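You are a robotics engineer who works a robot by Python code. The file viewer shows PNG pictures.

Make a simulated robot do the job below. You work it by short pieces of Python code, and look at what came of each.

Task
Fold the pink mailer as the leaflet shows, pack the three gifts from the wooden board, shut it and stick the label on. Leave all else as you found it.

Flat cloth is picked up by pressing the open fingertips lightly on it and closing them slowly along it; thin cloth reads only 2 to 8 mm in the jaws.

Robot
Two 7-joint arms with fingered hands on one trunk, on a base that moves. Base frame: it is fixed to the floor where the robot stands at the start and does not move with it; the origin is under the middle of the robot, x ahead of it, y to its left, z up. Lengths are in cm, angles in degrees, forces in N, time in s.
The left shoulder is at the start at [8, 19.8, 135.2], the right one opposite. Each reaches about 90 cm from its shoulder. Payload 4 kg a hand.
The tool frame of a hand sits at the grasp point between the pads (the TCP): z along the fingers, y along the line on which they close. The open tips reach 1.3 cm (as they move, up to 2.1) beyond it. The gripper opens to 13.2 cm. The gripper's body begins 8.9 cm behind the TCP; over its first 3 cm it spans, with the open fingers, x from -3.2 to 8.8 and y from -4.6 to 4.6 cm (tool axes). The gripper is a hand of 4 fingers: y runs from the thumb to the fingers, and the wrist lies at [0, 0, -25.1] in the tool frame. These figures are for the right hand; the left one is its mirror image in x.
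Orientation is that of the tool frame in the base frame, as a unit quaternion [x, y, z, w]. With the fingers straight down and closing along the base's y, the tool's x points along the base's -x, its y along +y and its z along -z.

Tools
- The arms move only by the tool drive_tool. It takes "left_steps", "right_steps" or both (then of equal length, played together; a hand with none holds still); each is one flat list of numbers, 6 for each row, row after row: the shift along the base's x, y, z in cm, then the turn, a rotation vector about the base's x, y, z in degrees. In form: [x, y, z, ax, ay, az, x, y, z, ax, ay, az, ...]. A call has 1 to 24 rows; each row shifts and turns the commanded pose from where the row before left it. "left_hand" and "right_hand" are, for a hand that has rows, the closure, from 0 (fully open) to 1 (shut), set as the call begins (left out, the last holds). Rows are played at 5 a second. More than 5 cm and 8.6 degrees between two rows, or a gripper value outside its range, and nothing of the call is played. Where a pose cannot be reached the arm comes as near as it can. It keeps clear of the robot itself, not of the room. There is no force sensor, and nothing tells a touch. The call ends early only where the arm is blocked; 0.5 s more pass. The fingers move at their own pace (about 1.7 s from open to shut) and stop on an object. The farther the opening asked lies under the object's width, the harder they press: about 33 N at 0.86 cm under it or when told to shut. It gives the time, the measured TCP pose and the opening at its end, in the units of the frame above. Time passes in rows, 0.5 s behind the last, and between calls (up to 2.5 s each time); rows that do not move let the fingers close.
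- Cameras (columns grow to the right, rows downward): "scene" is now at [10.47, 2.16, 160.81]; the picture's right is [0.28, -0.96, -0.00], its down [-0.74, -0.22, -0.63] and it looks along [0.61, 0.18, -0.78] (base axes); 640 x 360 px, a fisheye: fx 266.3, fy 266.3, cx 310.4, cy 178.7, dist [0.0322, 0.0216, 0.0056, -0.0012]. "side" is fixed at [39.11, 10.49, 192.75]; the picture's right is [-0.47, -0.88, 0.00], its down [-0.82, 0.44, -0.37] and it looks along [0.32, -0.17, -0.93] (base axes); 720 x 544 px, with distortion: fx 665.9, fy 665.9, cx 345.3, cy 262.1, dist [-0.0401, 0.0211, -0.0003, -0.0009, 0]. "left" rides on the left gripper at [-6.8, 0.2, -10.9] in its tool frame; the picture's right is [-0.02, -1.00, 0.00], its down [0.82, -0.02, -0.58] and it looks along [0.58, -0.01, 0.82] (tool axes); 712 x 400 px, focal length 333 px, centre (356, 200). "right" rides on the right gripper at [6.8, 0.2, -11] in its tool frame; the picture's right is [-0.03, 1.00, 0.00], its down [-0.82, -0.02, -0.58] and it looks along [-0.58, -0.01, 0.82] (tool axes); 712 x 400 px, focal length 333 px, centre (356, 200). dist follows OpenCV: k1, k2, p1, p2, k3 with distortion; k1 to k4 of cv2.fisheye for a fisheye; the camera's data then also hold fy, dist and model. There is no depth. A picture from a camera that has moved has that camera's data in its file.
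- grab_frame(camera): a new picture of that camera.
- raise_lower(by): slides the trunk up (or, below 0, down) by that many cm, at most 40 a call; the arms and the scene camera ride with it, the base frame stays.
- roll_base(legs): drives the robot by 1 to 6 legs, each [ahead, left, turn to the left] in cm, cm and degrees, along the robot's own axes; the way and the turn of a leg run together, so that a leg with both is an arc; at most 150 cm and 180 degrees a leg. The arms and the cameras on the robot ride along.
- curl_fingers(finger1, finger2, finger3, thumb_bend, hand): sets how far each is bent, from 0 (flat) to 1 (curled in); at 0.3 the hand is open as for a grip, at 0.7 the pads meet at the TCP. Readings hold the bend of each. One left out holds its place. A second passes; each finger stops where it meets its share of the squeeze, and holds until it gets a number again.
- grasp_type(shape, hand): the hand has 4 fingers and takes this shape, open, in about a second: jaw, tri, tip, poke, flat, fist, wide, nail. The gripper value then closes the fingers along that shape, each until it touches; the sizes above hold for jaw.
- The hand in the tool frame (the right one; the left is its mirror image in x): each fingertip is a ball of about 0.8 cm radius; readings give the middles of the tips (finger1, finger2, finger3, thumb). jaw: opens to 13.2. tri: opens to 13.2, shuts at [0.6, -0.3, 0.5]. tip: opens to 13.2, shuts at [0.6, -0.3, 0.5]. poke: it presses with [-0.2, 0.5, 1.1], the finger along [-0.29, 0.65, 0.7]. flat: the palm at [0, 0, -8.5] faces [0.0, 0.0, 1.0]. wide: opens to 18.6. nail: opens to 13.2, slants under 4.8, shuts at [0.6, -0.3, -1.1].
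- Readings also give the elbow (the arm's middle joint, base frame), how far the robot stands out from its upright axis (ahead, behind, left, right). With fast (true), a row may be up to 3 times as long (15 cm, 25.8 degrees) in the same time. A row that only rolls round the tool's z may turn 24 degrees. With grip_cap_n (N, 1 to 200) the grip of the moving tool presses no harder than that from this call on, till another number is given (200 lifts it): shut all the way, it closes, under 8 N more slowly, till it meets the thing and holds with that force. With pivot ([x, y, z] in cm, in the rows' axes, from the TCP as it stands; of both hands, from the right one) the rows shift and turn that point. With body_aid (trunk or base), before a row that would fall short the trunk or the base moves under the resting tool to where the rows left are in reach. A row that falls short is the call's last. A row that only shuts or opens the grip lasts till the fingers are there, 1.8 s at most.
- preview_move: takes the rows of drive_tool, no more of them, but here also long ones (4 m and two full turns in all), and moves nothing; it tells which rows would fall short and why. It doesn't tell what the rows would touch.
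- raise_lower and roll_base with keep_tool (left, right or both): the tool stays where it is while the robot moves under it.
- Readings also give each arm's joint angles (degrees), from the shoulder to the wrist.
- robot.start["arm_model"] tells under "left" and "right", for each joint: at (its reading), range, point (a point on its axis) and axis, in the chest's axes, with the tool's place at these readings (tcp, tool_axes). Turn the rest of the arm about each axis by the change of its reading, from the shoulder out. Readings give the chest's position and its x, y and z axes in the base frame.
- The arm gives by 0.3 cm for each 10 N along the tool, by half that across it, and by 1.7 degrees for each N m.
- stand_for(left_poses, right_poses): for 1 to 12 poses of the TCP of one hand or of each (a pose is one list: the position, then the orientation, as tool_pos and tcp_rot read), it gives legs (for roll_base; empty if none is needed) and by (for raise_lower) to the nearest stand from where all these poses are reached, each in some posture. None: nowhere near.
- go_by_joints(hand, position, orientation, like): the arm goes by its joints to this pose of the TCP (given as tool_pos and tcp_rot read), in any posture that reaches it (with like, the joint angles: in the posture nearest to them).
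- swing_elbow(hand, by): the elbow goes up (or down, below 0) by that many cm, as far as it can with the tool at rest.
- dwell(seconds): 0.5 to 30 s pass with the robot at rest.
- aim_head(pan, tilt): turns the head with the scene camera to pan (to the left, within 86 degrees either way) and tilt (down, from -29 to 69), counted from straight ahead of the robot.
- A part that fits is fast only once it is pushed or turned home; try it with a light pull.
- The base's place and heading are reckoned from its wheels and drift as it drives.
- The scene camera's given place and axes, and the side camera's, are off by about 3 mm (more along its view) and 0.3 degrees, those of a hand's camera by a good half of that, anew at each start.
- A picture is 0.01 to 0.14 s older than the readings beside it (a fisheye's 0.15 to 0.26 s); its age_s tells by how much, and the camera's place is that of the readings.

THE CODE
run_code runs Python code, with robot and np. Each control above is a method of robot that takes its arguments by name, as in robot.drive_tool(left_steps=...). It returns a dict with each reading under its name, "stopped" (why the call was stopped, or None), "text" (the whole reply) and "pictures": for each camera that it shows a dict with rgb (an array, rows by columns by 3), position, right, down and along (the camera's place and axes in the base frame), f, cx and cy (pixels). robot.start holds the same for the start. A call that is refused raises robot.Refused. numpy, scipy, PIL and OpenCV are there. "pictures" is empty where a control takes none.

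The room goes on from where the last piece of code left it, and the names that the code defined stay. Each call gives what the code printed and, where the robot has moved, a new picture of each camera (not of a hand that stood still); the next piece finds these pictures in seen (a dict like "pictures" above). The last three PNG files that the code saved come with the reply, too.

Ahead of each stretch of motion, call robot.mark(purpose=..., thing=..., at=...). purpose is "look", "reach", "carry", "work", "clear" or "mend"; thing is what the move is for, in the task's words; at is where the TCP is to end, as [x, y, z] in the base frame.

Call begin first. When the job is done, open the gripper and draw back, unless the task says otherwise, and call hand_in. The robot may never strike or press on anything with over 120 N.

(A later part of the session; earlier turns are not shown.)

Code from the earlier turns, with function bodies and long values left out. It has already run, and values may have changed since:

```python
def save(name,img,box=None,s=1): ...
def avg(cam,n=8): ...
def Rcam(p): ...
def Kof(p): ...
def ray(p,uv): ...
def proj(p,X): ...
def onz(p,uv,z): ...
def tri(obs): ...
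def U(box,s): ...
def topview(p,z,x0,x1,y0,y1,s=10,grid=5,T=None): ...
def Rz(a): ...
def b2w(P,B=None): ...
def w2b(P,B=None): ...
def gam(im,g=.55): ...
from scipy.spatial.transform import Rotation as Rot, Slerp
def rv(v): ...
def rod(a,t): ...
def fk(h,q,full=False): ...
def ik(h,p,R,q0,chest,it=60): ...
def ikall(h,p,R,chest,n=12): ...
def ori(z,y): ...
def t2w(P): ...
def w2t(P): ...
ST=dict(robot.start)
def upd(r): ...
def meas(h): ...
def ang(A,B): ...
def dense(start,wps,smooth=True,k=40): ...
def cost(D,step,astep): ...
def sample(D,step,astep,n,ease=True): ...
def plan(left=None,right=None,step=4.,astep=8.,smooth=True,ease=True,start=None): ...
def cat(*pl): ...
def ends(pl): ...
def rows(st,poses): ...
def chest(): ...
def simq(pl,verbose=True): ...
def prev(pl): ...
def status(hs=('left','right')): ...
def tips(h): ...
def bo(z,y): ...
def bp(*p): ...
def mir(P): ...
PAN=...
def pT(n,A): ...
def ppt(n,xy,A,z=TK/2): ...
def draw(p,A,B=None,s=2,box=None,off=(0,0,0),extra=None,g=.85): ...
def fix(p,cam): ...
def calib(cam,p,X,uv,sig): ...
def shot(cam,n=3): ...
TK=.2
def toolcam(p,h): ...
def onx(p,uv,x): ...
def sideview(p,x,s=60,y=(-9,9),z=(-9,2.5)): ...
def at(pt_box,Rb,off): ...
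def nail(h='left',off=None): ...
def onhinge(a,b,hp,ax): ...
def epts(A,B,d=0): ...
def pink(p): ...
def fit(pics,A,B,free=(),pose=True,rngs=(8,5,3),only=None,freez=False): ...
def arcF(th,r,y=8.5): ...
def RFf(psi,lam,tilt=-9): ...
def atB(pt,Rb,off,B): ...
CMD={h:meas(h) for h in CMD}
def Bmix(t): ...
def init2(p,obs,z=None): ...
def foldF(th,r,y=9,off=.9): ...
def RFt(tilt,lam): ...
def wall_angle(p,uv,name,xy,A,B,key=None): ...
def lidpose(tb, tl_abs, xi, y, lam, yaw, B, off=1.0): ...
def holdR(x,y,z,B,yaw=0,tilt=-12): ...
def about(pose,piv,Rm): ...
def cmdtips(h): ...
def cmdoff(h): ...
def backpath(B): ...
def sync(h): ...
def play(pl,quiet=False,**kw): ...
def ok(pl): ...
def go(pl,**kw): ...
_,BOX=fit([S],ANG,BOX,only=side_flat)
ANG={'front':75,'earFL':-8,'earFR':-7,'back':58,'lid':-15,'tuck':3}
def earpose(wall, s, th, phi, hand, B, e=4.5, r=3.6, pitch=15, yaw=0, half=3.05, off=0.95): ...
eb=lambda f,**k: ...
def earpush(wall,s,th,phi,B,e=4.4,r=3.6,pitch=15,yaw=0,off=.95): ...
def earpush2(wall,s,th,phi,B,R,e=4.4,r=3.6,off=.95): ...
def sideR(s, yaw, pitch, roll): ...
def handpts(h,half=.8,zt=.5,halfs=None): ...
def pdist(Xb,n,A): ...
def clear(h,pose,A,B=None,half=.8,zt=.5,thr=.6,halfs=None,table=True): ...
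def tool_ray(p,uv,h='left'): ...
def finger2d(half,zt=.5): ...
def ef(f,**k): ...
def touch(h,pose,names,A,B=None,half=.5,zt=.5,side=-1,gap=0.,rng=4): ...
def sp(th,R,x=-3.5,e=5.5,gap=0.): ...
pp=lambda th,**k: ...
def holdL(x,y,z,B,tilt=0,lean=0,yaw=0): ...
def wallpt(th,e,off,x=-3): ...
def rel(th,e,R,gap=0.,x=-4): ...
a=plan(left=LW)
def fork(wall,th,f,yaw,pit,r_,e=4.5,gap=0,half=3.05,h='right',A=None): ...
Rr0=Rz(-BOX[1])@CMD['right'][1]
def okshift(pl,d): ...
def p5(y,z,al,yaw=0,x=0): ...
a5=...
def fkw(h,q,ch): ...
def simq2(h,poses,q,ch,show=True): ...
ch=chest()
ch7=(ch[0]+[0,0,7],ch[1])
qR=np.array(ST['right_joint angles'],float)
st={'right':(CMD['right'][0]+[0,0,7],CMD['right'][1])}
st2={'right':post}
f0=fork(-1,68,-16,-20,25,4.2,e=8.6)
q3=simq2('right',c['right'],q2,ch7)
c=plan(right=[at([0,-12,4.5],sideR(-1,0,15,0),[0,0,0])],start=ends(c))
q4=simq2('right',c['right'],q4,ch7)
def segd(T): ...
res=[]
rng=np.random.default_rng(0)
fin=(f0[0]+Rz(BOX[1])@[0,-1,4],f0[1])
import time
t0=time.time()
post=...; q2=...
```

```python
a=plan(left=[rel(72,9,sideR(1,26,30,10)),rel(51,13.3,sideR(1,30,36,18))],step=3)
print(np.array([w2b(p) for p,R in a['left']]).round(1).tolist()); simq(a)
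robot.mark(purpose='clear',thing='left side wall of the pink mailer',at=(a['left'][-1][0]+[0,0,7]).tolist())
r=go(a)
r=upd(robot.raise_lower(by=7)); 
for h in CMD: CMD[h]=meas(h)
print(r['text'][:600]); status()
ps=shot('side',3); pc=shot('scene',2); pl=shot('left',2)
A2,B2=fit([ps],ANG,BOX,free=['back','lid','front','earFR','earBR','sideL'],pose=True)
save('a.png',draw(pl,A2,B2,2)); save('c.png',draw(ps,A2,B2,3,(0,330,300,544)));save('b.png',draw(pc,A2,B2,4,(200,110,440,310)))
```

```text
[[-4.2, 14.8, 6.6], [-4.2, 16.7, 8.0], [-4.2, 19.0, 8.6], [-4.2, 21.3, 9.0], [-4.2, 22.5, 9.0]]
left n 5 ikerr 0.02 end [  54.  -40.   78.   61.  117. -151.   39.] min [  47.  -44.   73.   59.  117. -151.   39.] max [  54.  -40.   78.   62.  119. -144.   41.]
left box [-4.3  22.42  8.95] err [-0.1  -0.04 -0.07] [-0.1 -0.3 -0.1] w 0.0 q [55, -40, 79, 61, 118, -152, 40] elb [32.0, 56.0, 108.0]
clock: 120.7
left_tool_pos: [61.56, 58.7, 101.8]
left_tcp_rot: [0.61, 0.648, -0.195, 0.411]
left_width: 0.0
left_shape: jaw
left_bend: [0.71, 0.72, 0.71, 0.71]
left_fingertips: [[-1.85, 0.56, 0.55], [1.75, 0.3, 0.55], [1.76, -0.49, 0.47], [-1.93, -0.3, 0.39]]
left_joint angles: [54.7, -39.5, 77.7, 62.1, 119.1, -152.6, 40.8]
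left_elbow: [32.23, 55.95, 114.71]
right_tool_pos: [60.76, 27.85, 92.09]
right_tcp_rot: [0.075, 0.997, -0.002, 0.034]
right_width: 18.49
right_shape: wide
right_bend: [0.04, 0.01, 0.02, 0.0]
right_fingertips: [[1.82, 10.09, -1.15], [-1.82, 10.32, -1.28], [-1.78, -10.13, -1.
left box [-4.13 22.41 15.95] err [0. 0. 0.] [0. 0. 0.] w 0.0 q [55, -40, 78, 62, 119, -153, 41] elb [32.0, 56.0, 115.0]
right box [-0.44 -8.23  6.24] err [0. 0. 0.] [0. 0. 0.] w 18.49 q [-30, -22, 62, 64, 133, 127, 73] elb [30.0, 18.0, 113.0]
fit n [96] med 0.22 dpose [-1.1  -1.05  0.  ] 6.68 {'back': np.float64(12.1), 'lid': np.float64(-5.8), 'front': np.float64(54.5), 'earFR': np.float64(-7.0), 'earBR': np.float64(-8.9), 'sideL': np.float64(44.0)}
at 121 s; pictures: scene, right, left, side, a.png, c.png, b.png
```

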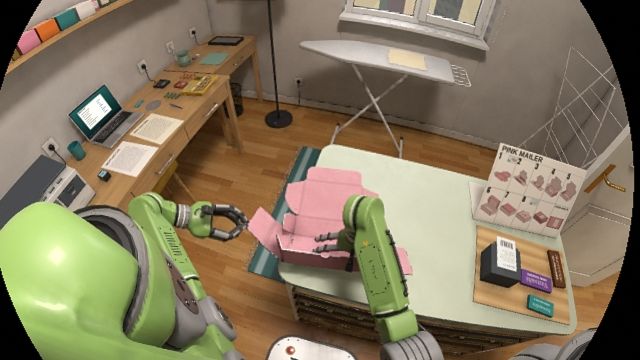

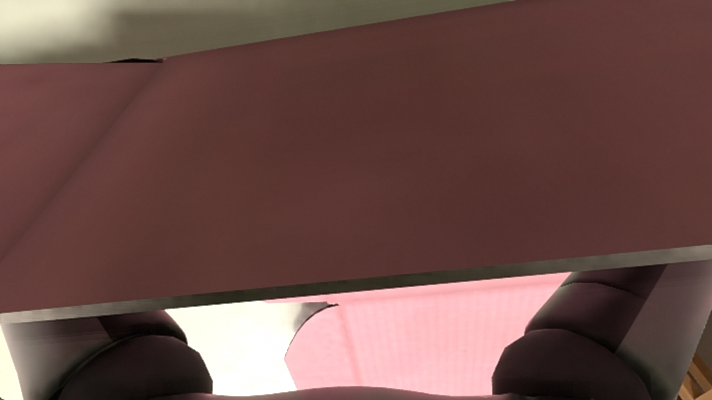

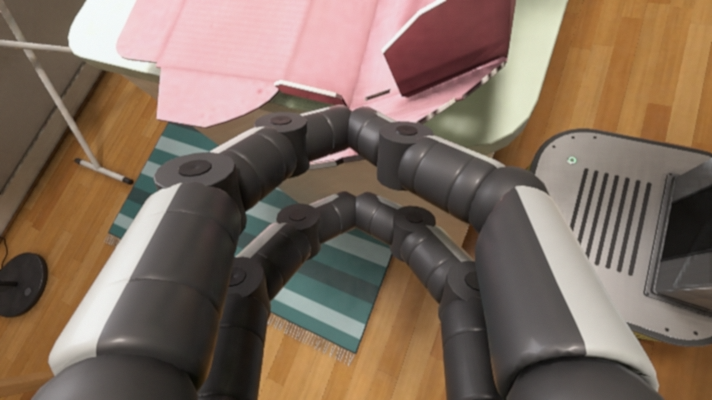

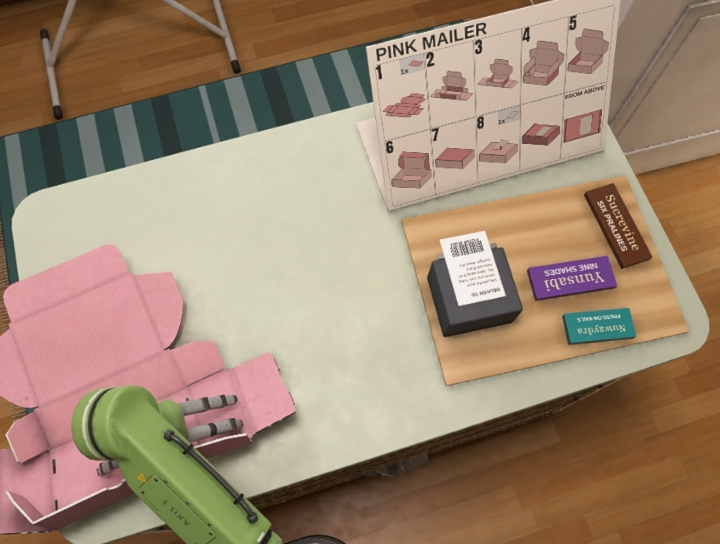

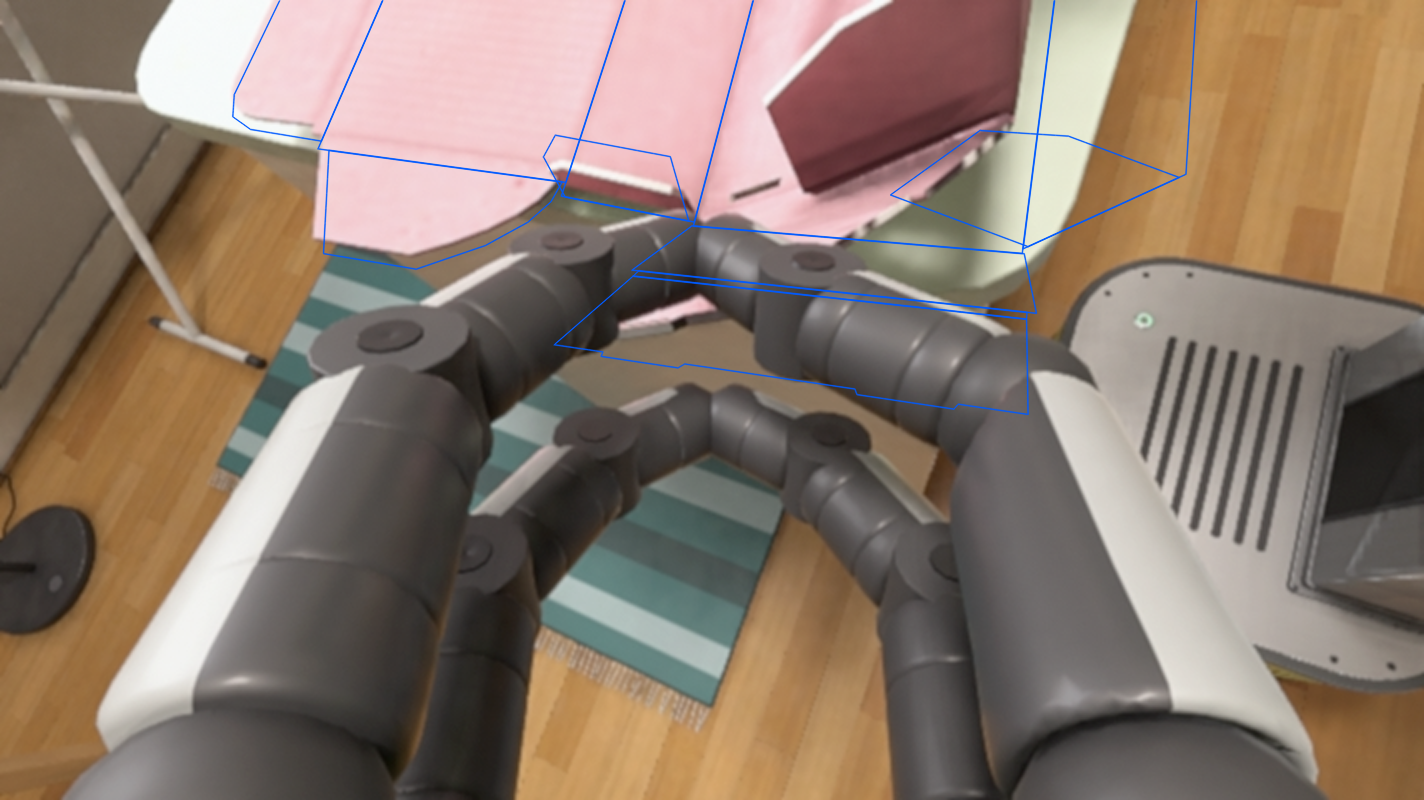

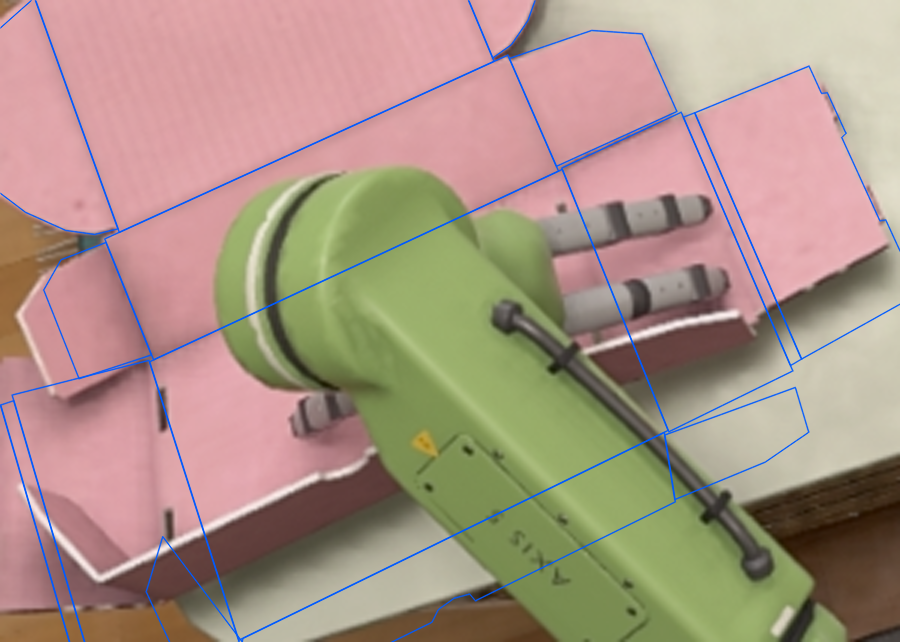

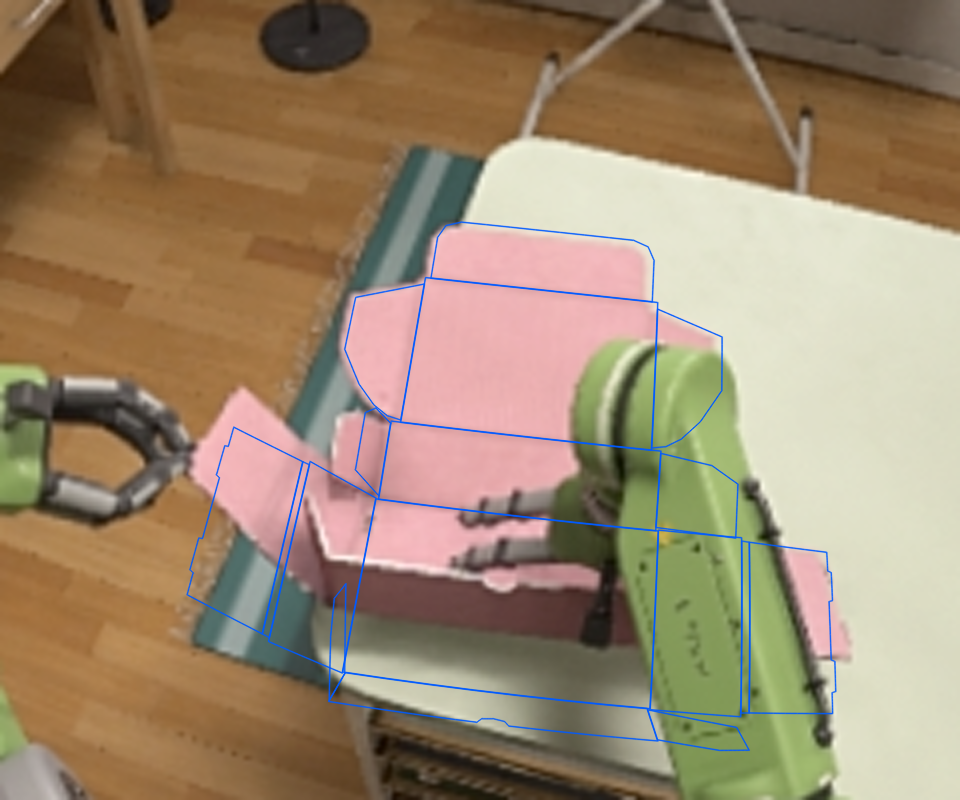

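```python
def pT(n,A):
    par,hp,ax,_=PAN[n]
    if par is None:
        R=np.eye(3); t=np.zeros(3)
        if A.get('tilt',0):
            R=rod(np.array([0,1.,0]),np.radians(A['tilt'])); c=np.array([7.52,0,0]); t=c-R@c
        return R,t
    R0_,t0=pT(par,A); Ri=rod(np.array([ax[0],ax[1],0.]),np.radians(A.get(n,0))); c=np.array([hp[0],hp[1],TK/2])
    return R0_@Ri,t0+R0_@(c-Ri@c)
A3={**ANG,'tilt':42,'back':54,'lid':-6,'front':72,'earBR':-5,'sideL':42,'earBL':68,'earFL':70}
A3,B3=fit([ps],A3,B2,free=['tilt','back','lid','front','earBR','sideL','earBL','earFL','earFR','tuck'],pose=True,rngs=(10,6,3))
pr=shot('right',2)
save('a.png',draw(pl,A3,B3,2)); save('c.png',draw(ps,A3,B3,2,(0,220,330,544)));save('b.png',draw(pc,A3,B3,4,(200,110,440,310)))
print(w2t(B3[0]),np.degrees(B3[1])+10.2)
print(clear('right',meas('right'),A3,B3,half=10.15,zt=-1.25,thr=1.5))
```

```text
fit n [118] med 0.18 dpose [-0.16  0.01  0.  ] -0.25 {'tilt': np.float64(40.8), 'back': np.float64(58.1), 'lid': np.float64(-8.3), 'front': np.float64(84.6), 'earBR': np.float64(2.0), 'sideL': np.float64(35.1), 'earBL': np.float64(68.6), 'earFL': np.float64(-8.9), 'earFR': np.float64(-11.4), 'tuck': np.float64(-6.9)}
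[10.2145136  27.69961154 85.85018189] 8.271047904153127
{'floor': ('f1T', -0.8), 'front': ('f1p', -0.9), 'earFR': ('thp', -1.0), 'sideR': ('thm', -1.0), 'spineR': ('f3T', 0.6), 'innerR': ('f3T', 1.1)}
at 121 s; pictures: a.png, c.png, b.png
```

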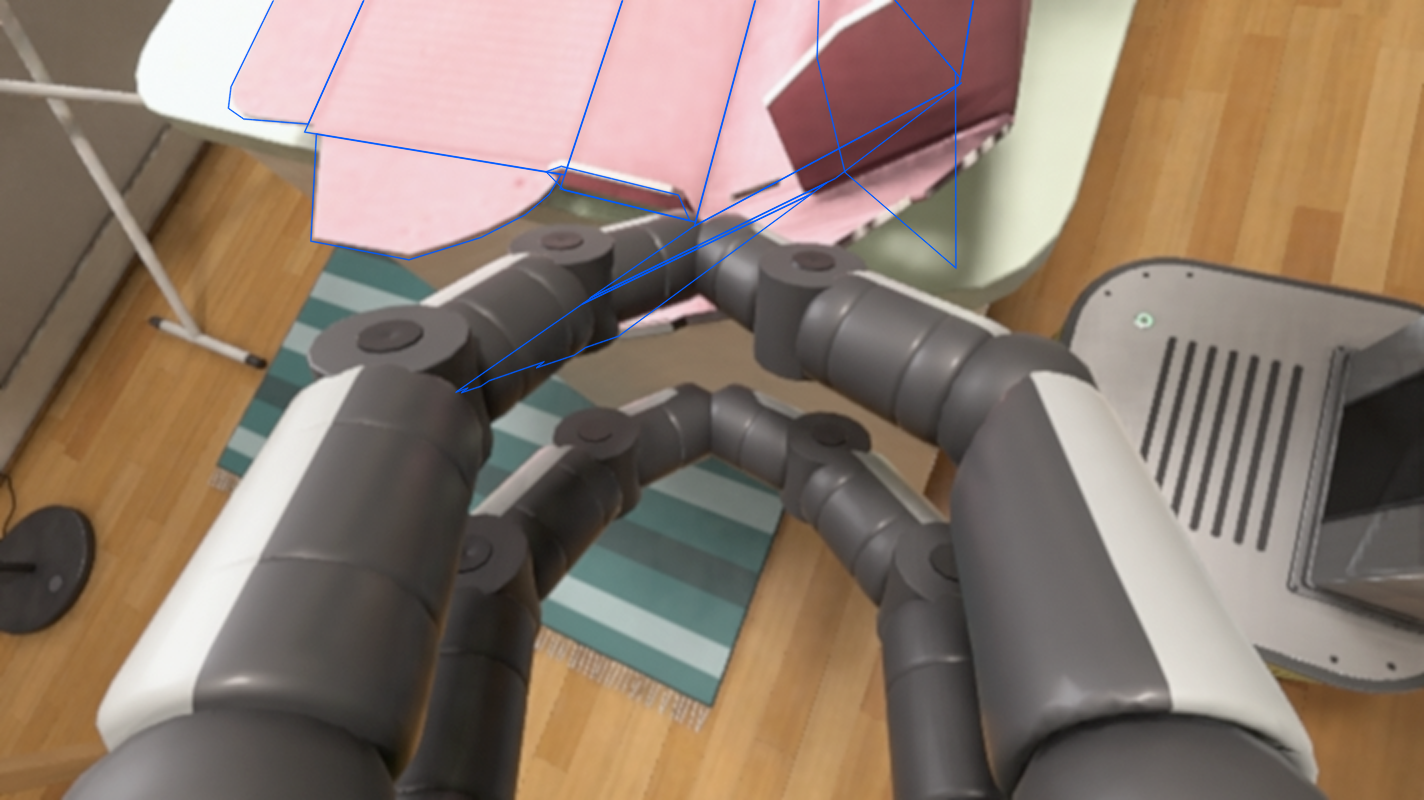

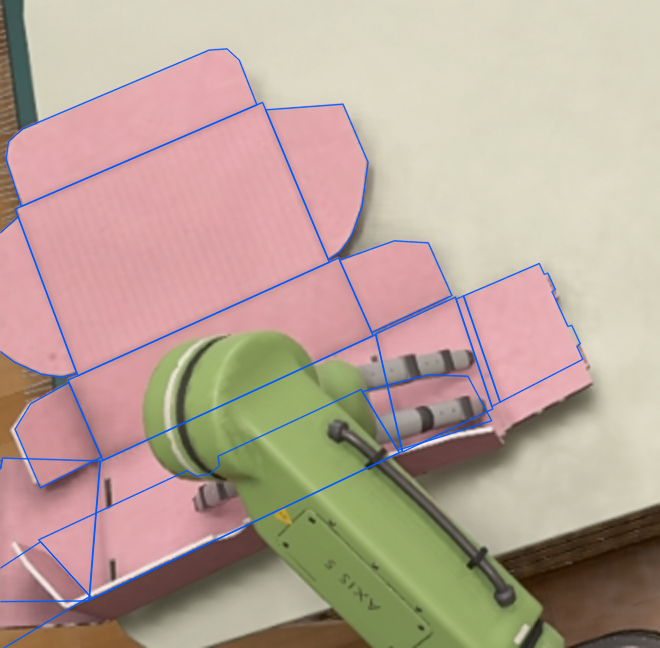

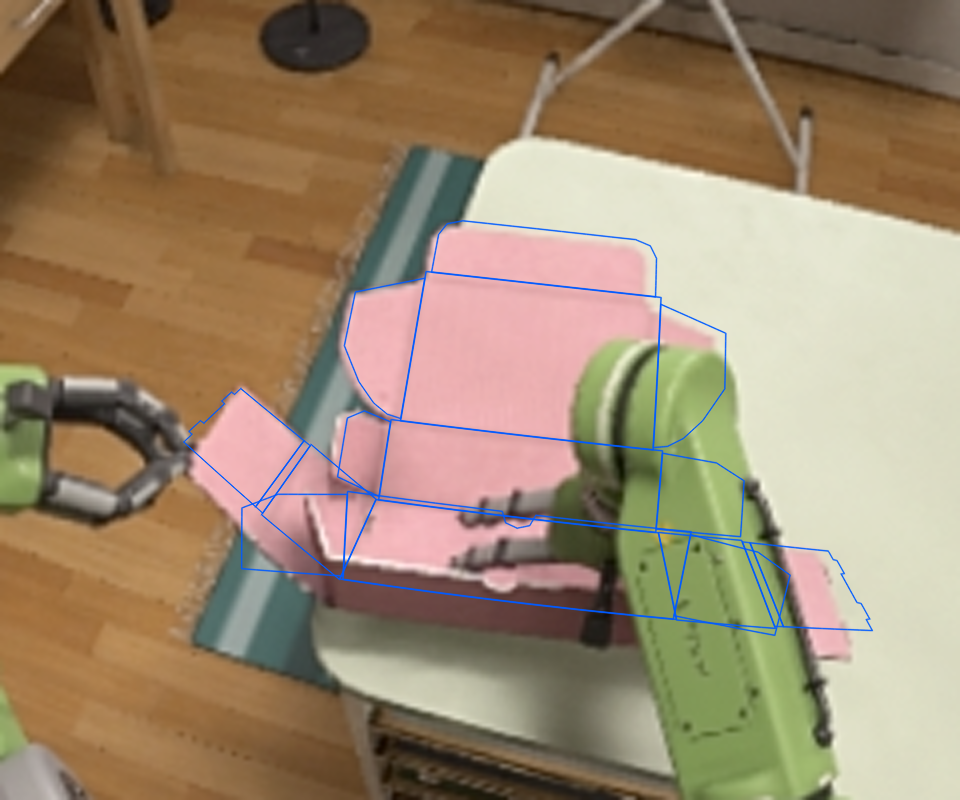

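```python
best=[]
for tl in (28,32,35):
    A3={**ANG,'tilt':tl,'back':tl+17,'lid':-8,'front':70,'earBR':2,'sideL':38,'earBL':68,'earFL':68,'tuck':-5,'sideR':-4}
    A4,B4=fit([ps],A3,B3,free=['tilt','back','lid','front','earBR','sideR','earFR','tuck'],pose=True,rngs=(5,3)); best.append((A4,B4))
A4,B4=best[1]
save('a.png',draw(pl,A4,B4,2)); save('c.png',draw(ps,A4,B4,2,(0,220,330,544)));save('b.png',draw(pc,A4,B4,4,(200,110,440,310)))
print(w2t(B4[0]),np.degrees(B4[1])+10.2)
print(clear('right',meas('right'),A4,B4,half=10.15,zt=-1.25,thr=1.5))
```

```text
fit n [116] med 0.22 dpose [0.01 0.01 0.  ] -0.11 {'tilt': np.float64(30.0), 'back': np.float64(47.1), 'lid': np.float64(-7.3), 'front': np.float64(70.6), 'earBR': np.float64(2.9), 'sideR': np.float64(0.7), 'earFR': np.float64(-6.4), 'tuck': np.float64(-9.1)}
fit n [119] med 0.21 dpose [0.02 0.02 0.  ] -0.1 {'tilt': np.float64(30.0), 'back': np.float64(47.7), 'lid': np.float64(-8.5), 'front': np.float64(70.4), 'earBR': np.float64(2.2), 'sideR': np.float64(0.6), 'earFR': np.float64(-6.1), 'tuck': np.float64(-8.1)}
fit n [110] med 0.19 dpose [-0.04 -0.    0.  ] -0.04 {'tilt': np.float64(34.8), 'back': np.float64(50.9), 'lid': np.float64(-5.9), 'front': np.float64(65.0), 'earBR': np.float64(3.6), 'sideR': np.float64(0.8), 'earFR': np.float64(-9.0), 'tuck': np.float64(-8.8)}
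[10.2317505  27.71865316 85.85018291] 8.170769088940993
{'floor': ('f1T', 1.3), 'front': ('thp', 0.3), 'earFR': ('thp', 0.3), 'sideR': ('thT', 0.0), 'spineR': ('thT', 0.8), 'innerR': ('thT', 1.4)}
at 121 s; pictures: a.png, c.png, b.png
```

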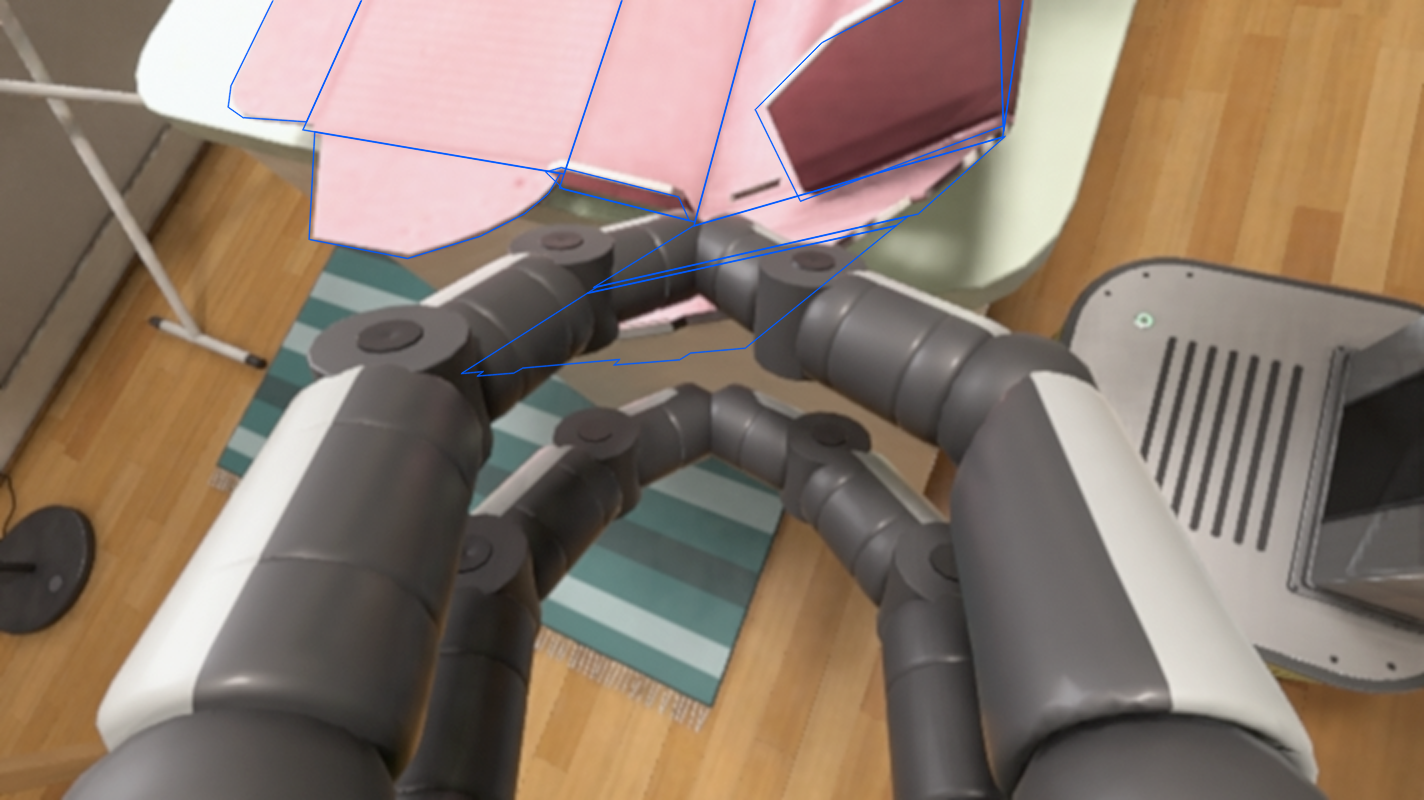

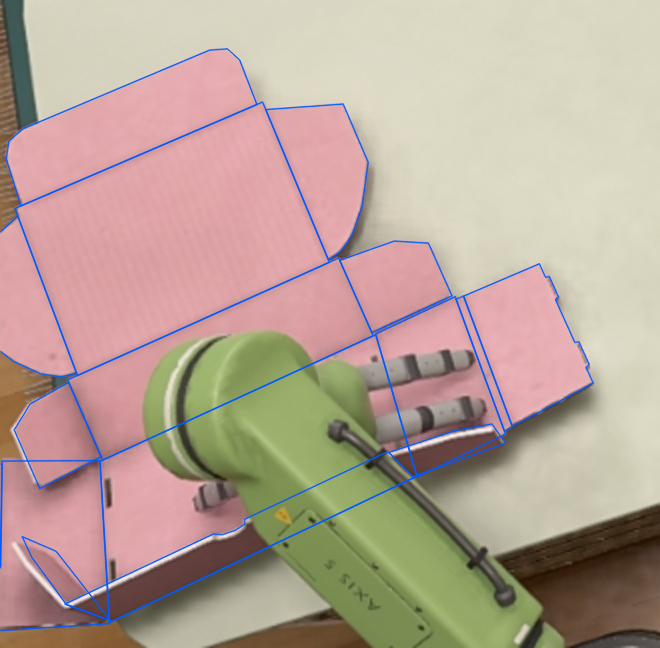

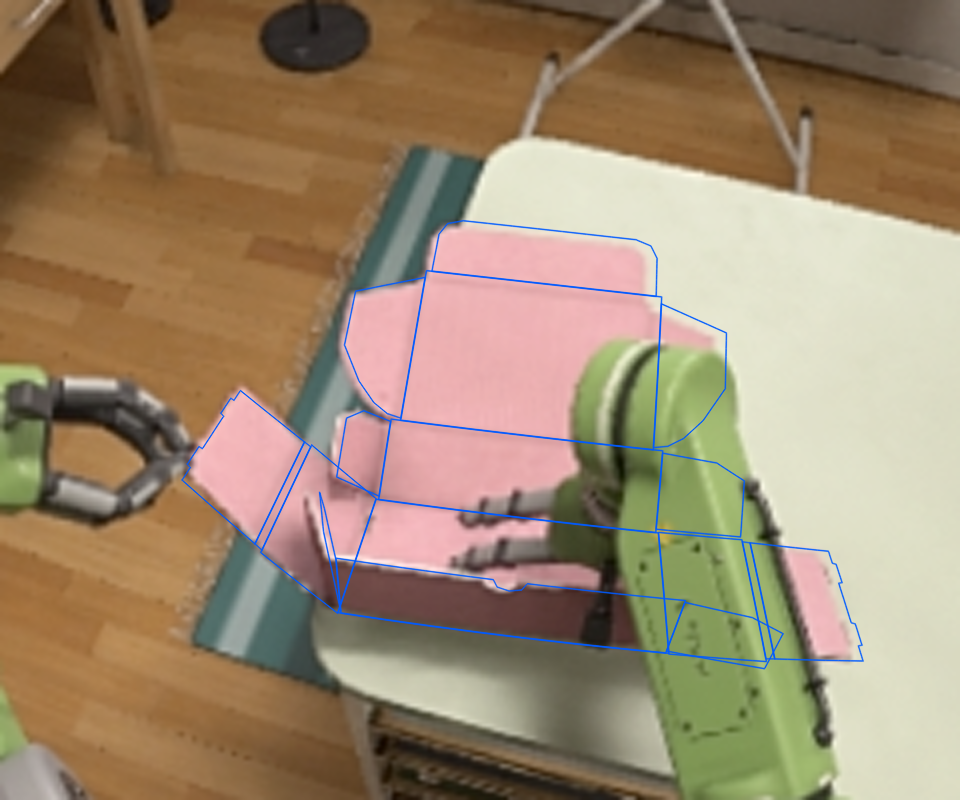

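```python
BOX=B4; AT=dict(A4); AT.update(earFL=64,sideL=40)
ANG.update(back=50,front=70,lid=-12,sideL=40,earBL=68,earFL=64,earFR=-7,earBR=1,tuck=0,tilt=0)
print(w2b(meas('left')[0]).round(1),clear('left',meas('left'),AT,half=.5,thr=3)); print((Rz(-BOX[1])@meas('left')[1]).round(2))
print(ppt('innerL',[[-6.9,25.9],[6.9,25.9]],AT).round(1),ppt('earFL',PAN['earFL'][3],AT).round(1))
def hh(h1,p1,half1,zt1,h2,p2,half2,zt2):
    P,Ra,N=handpts(h1,half1,zt1); Q,Rb,M=handpts(h2,half2,zt2)
    D=np.linalg.norm((p1[0]+P@p1[1].T)[:,None]-(p2[0]+Q@p2[1].T)[None],axis=2)-Ra[:,None]-Rb[None]; i,j=np.unravel_index(D.argmin(),D.shape)
    return str(N[i]),str(M[j]),round(float(D[i,j]),1)
RH=sideR(1,10,74,0)
def fl(tl,gap=0,rho=7.): 
    A={**AT,'tilt':tl}; return touch('left',atB(ppt('floor',[7.52-rho,6.3],A,.2)[0],RH,[0,0,.5],BOX),'floor',A,side=1,gap=gap)
LW=[at([-2.5,22,20],sideR(1,24,46,14),[0,0,0]),at([1,14,19],sideR(1,18,62,6),[0,0,0]),at([2.8,7.3,13],RH,[0,0,0]),fl(30,1.)]
a=plan(left=LW); b=plan(left=[fl(30),fl(20),fl(10),fl(0)],step=1.8,start=ends(a))
print(np.array([w2b(p) for p,R in cat(a,b)['left']]).round(1).tolist()); simq(cat(a,b)); print(ok(cat(a,b)))
print([clear('left',p,AT,half=.5,thr=1.2) for p in a['left']])
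print([clear('left',fl(t),{**AT,'tilt':t},half=.5,thr=1.2) for t in (30,20,10,0)])
print([hh('left',p,.5,.5,'right',meas('right'),10.15,-1.25) for p in cat(a,b)['left']])
```

```text
[-0.3 23.6 15.9] {'innerL': ('thT', 0.9)}
[[ 0.06  0.94  0.32]
 [ 0.63  0.21 -0.74]
 [-0.77  0.25 -0.59]]
[[-0.3 22.6 15.2]
 [11.6 22.6  8.3]] [[-5.4 11.4  7.9]
 [ 0.8 14.5  6.7]
 [ 1.7 14.5 11.5]
 [-0.3 13.4 13.1]
 [-4.3 11.4 14.2]]
[[-1.3, 23.3, 17.6], [-2.5, 22.0, 20.0], [-1.3, 18.9, 19.8], [0.4, 15.4, 19.3], [1.6, 11.9, 18.1], [2.5, 8.9, 15.7], [2.8, 7.1, 12.3], [2.8, 6.5, 8.4], [2.9, 6.4, 6.4], [2.4, 6.4, 5.7], [1.4, 6.4, 4.3], [0.7, 6.4, 2.8], [0.5, 6.4, 2.0]]
left n 13 ikerr 0.02 end [  -1.  -32.   53.   79.   54. -116.   60.] min [  -1.  -54.   53.   65.   54. -157.   46.] max [  54.  -30.   91.   81.  119. -116.   75.]
PREVIEW: left hand would fall short: row 2, 3, 4, 5, 6, 7 (row 2: the arm would meet the robot's body; short by 1.8 cm and 4.0 degrees; another posture of the arm reaches the last pose; with body_aid the robot looks for a place from which the rows are in reach)
left fingertips at the last pose, as now bent (base frame): [[62.4, 39.8, 87.9], [61.7, 43.1, 86.9], [60.9, 43.0, 86.9], [61.6, 39.6, 88.0]]
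False
[{'innerL': ('f2T', 1.0)}, {}, {}, {}, {}, {}, {}, {}, {'floor': ('f3T', 1.0)}]
[{'floor': ('f3T', -0.0), 'earFL': ('palm', 0.9)}, {'floor': ('f3T', -0.0)}, {'floor': ('f3T', -0.0)}, {'floor': ('f2T', -0.0), 'TABLE': ('f2T', 0.2)}]
[('thT', 'f1m', 20.0), ('thT', 'f1m', 19.9), ('thT', 'f1m', 17.0), ('cam', 'wrist', 13.8), ('cam', 'wrist', 9.1), ('cam', 'wrist', 5.4), ('thT', 'f2m', 2.8), ('thT', 'f2T', 0.5), ('thd', 'f2T', 0.5), ('thm', 'f1T', 0.2), ('thm', 'f1T', 0.2), ('thm', 'f1T', 1.1), ('cam', 'f2p', 1.5)]
at 121 s; pictures: scene, side
```

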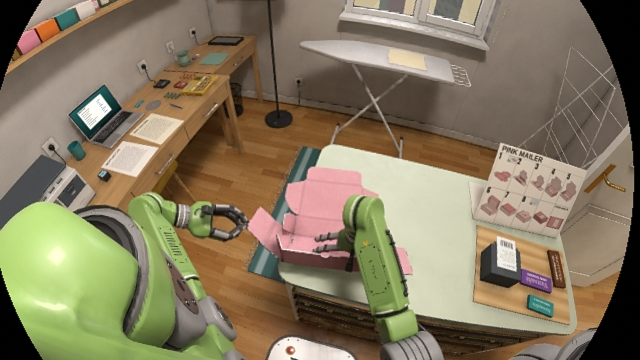

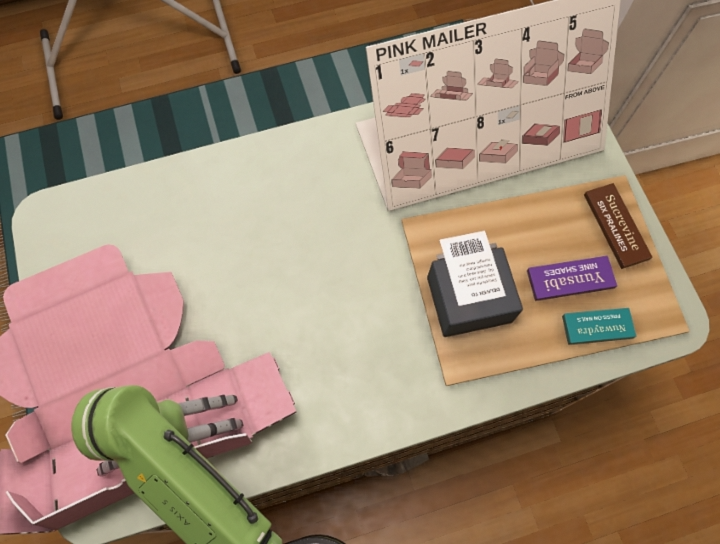

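```python
def fl(tl,gap=0,rho=6.6): 
    A={**AT,'tilt':tl}; return touch('left',atB(ppt('floor',[7.52-rho,7.1],A,.2)[0],RH,[0,0,.5],BOX),'floor',A,side=1,gap=gap)
LW=[at([3.5,22.6,17],sideR(1,20,42,12),[0,0,0]),at([6,15,16],sideR(1,14,58,6),[0,0,0]),at([4.8,8.3,11.5],RH,[0,0,0]),fl(30,1.)]
a=plan(left=LW); b=plan(left=[fl(30),fl(20),fl(10),fl(0)],step=1.8,start=ends(a))
print(np.array([w2b(p) for p,R in cat(a,b)['left']]).round(1).tolist()); simq(cat(a,b)); print(ok(cat(a,b)))
print([clear('left',p,AT,half=.5,thr=1.2) for p in a['left']])
print([clear('left',fl(t),{**AT,'tilt':t},half=.5,thr=1.2) for t in (30,20,10,0)])
print([hh('left',p,.5,.5,'right',meas('right'),10.15,-1.25) for p in cat(a,b)['left']])
```

```text
[[1.6, 23.4, 16.6], [4.2, 21.7, 17.0], [5.5, 18.2, 16.6], [6.0, 14.5, 15.9], [5.6, 11.0, 14.2], [4.8, 8.4, 11.7], [3.8, 7.4, 8.1], [3.2, 7.2, 6.2], [2.8, 7.2, 5.5], [1.8, 7.2, 4.2], [1.1, 7.2, 2.8], [0.9, 7.2, 2.0]]
left n 12 ikerr 0.01 end [   0.  -33.   55.   78.   54. -116.   58.] min [   0.  -36.   55.   61.   54. -150.   44.] max [  51.  -30.   78.   78.  115. -116.   71.]
True
[{'innerL': ('f3T', 0.4)}, {'innerL': ('f3m', 0.7)}, {}, {}, {}, {}, {}, {'floor': ('f3T', 1.0), 'earFL': ('f3p', 1.0)}]
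[{'floor': ('f3T', -0.0), 'earFL': ('palm', 0.4)}, {'floor': ('f3T', -0.0)}, {'floor': ('f3T', -0.0)}, {'floor': ('f2T', -0.0), 'TABLE': ('f2T', 0.2)}]
[('thT', 'f1d', 19.7), ('thT', 'f2d', 18.4), ('thT', 'f2m', 15.1), ('thT', 'f2m', 11.6), ('thT', 'f2m', 7.6), ('thT', 'f2d', 3.9), ('thT', 'f2T', 1.3), ('thd', 'f2T', 1.2), ('thm', 'f1T', 1.0), ('thm', 'f1T', 0.9), ('thm', 'f1T', 1.5), ('thm', 'f1T', 1.9)]
at 121 s; pictures: scene, side
```

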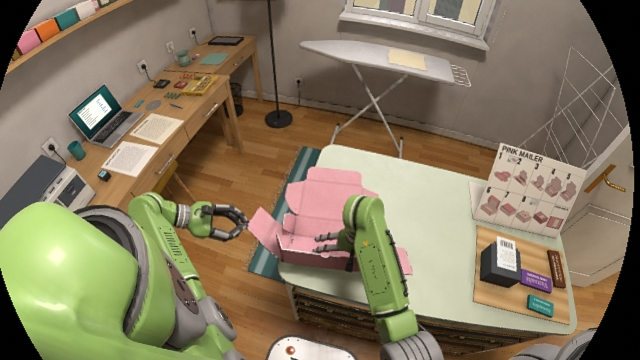

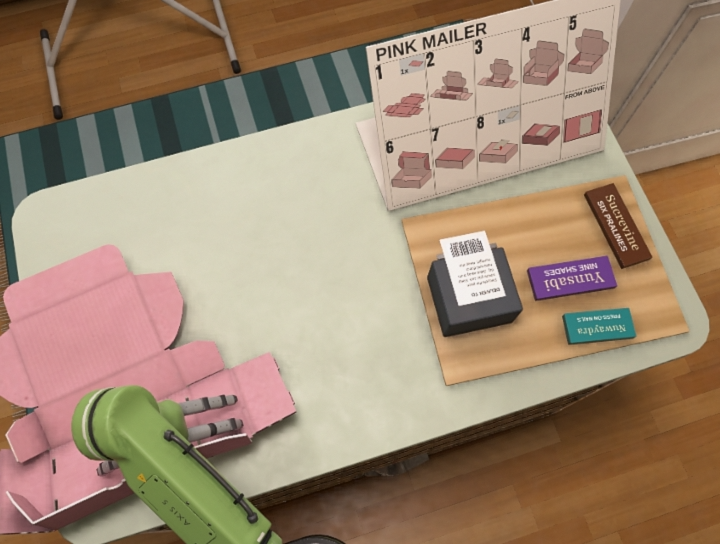

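```python
e_=fl(0); b=plan(left=[fl(30),fl(20),fl(10),(e_[0]-[0,0,.3],e_[1])],step=1.8,start=ends(a))
robot.mark(purpose='mend',thing='pink mailer: press its floor flat again and hold it',at=b['left'][-1][0].tolist())
r=go(cat(a,b)); print(ST['left_fingertips']); print(np.array([w2b(t) for t in tips('left')]).round(2))
ps=shot('side',3); pc=shot('scene',2); pl=shot('left',2)
A2,B2=fit([ps],ANG,BOX,free=['back','lid','front','earFR','earBR','sideL','tuck'],pose=True)
print(w2t(B2[0]),np.degrees(B2[1])+10.2)
save('a.png',draw(pl,A2,B2,2)); save('c.png',draw(ps,A2,B2,2,(0,220,330,544)));save('b.png',draw(pc,A2,B2,4,(200,110,440,310)))
```

```text
left box [0.67 7.15 2.35] err [-0.23 -0.08  0.69] [ 0.2 -0.4 -0.1] w 0.0 q [1, -35, 58, 76, 54, -116, 58] elb [30.0, 54.0, 111.0]
[[-1.85, 0.56, 0.55], [1.79, 0.33, 0.38], [1.79, -0.5, 0.41], [-1.93, -0.3, 0.39]]
[[ 1.55  5.35  2.33]
 [ 0.72  8.8   1.5 ]
 [-0.1   8.65  1.46]
 [ 0.71  5.17  2.5 ]]
fit n [119] med 0.14 dpose [-0.08  0.01 -0.  ] 0.02 {'back': np.float64(50.5), 'lid': np.float64(-14.2), 'front': np.float64(69.4), 'earFR': np.float64(-7.5), 'earBR': np.float64(0.5), 'sideL': np.float64(40.0), 'tuck': np.float64(7.4)}
[10.15423689 27.72198039 85.85018134] 8.193319041827035
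at 124 s; pictures: scene, left, side, a.png, c.png, b.png
```

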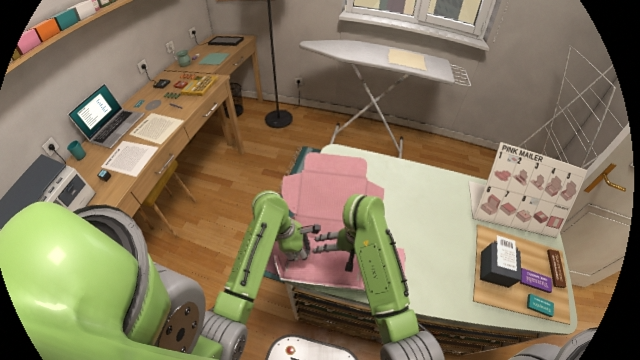

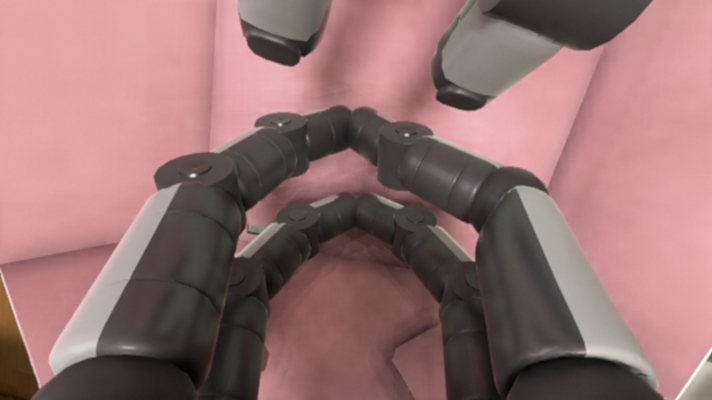

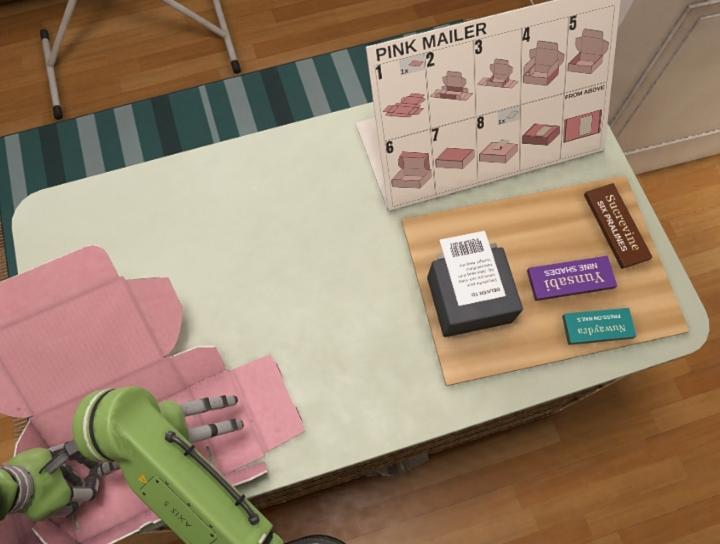

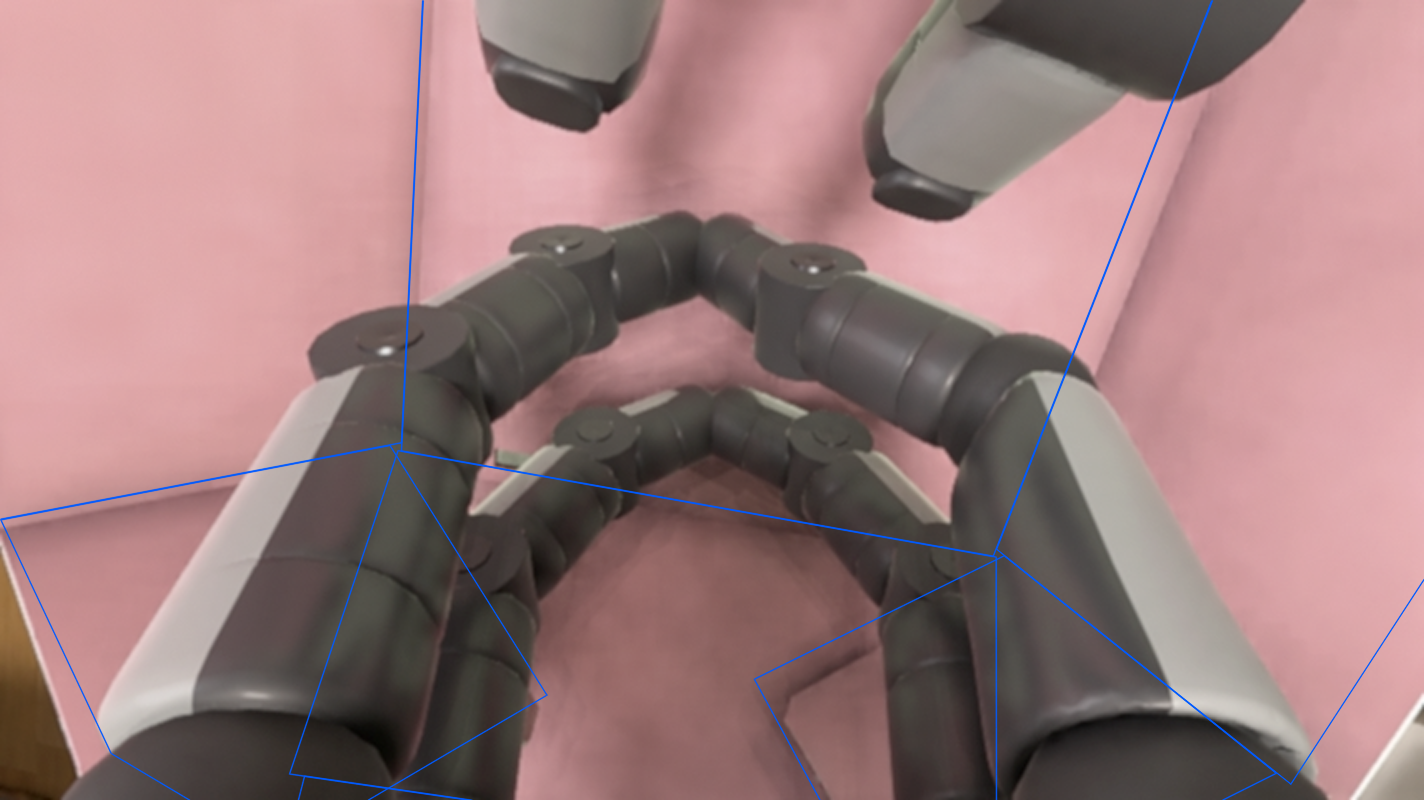

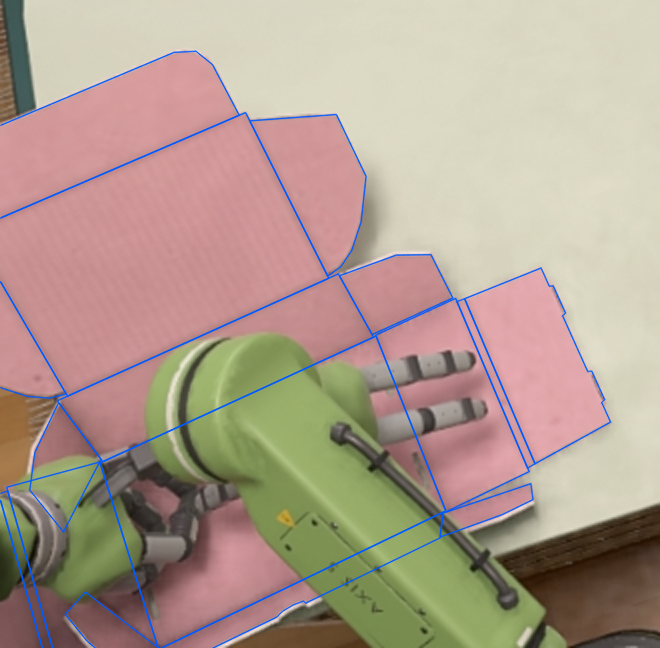

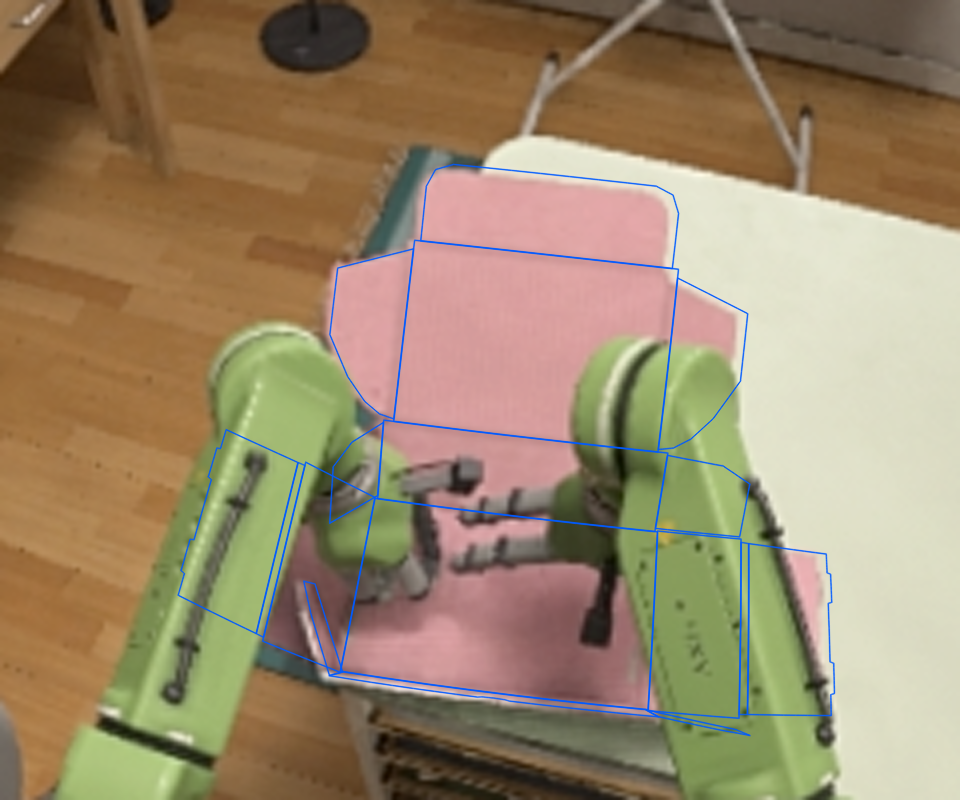

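```python
BOX=B2; ANG.update(back=50.5,front=69.5,lid=-14,tuck=5)
Rr0=Rz(-BOX[1])@CMD['right'][1]; print(w2b(CMD['right'][0]).round(1))
pre=at([2,-25,16],rv([0,0,-18])@rv([0,-55,0])@Rr0,[0,0,0]); post=at([-4,-26,14],sideR(-1,60,12,10),[0,0,0])
S=Slerp([0,1],Rot.from_matrix([CMD['right'][1],pre[1]]))
c=plan(right=[(b2w([-.5,-13,9.5]),S(.12).as_matrix()),pre]); simq(c); print(ok(c))
ch=chest(); q1=simq2('right',c['right'],np.array(ST['right_joint angles'],float),ch)
q2,e=ik('right',post[0],post[1],[q1[0]+40,q1[1],q1[2],q1[3]-20,100,-80,30],ch,200); print(q2.round(0),e)
T=[fkw('right',q1+(q2-q1)*t,ch) for t in np.linspace(0,1,9)]; print(np.array([w2b(t[0]) for t in T]).round(0).tolist(),segd(np.array([t[0] for t in T])))
print([clear('right',p,ANG,half=6,thr=2.5) for p in c['right']]); print([clear('right',p,ANG,half=3,thr=4) for p in T])
print([hh('right',p,10,-1.2,'left',meas('left'),.5,.5) for p in c['right']])
```

```text
[ 0.1 -7.3  6.2]
right n 10 ikerr 0.00 end [-17. -50.  43. 112. 134.  61. 114.] min [-28. -51.  43.  66. 132.  61.  70.] max [-17. -25.  68. 112. 136. 126. 114.]
True
right err 0.00 end [-17. -50.  43. 112. 134.  61. 114.] min [-28. -51.  43.  66. 132.  61.  70.] max [-17. -25.  68. 112. 136. 126. 114.]
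[  48.  -46.   43.   91.  110. -103.   21.] 0.0021751379110325326
[[2.0, -25.0, 16.0], [5.0, -30.0, 21.0], [6.0, -32.0, 26.0], [6.0, -33.0, 29.0], [6.0, -32.0, 30.0], [5.0, -30.0, 29.0], [3.0, -29.0, 25.0], [0.0, -27.0, 20.0], [-4.0, -26.0, 14.0]] 16.20993230264941
[{}, {}, {}, {}, {}, {}, {}, {}, {}, {}]
[{}, {}, {}, {}, {}, {}, {}, {}, {}]
[('f2m', 'cam', 3.0), ('f2m', 'cam', 4.6), ('f1T', 'cam', 6.2), ('f1T', 'cam', 7.3), ('f1T', 'cam', 8.6), ('f1T', 'cam', 9.8), ('f1T', 'cam', 11.3), ('f1T', 'cam', 12.9), ('f1T', 'cam', 14.6), ('f1T', 'cam', 15.6)]
at 124 s; pictures: scene, side
```

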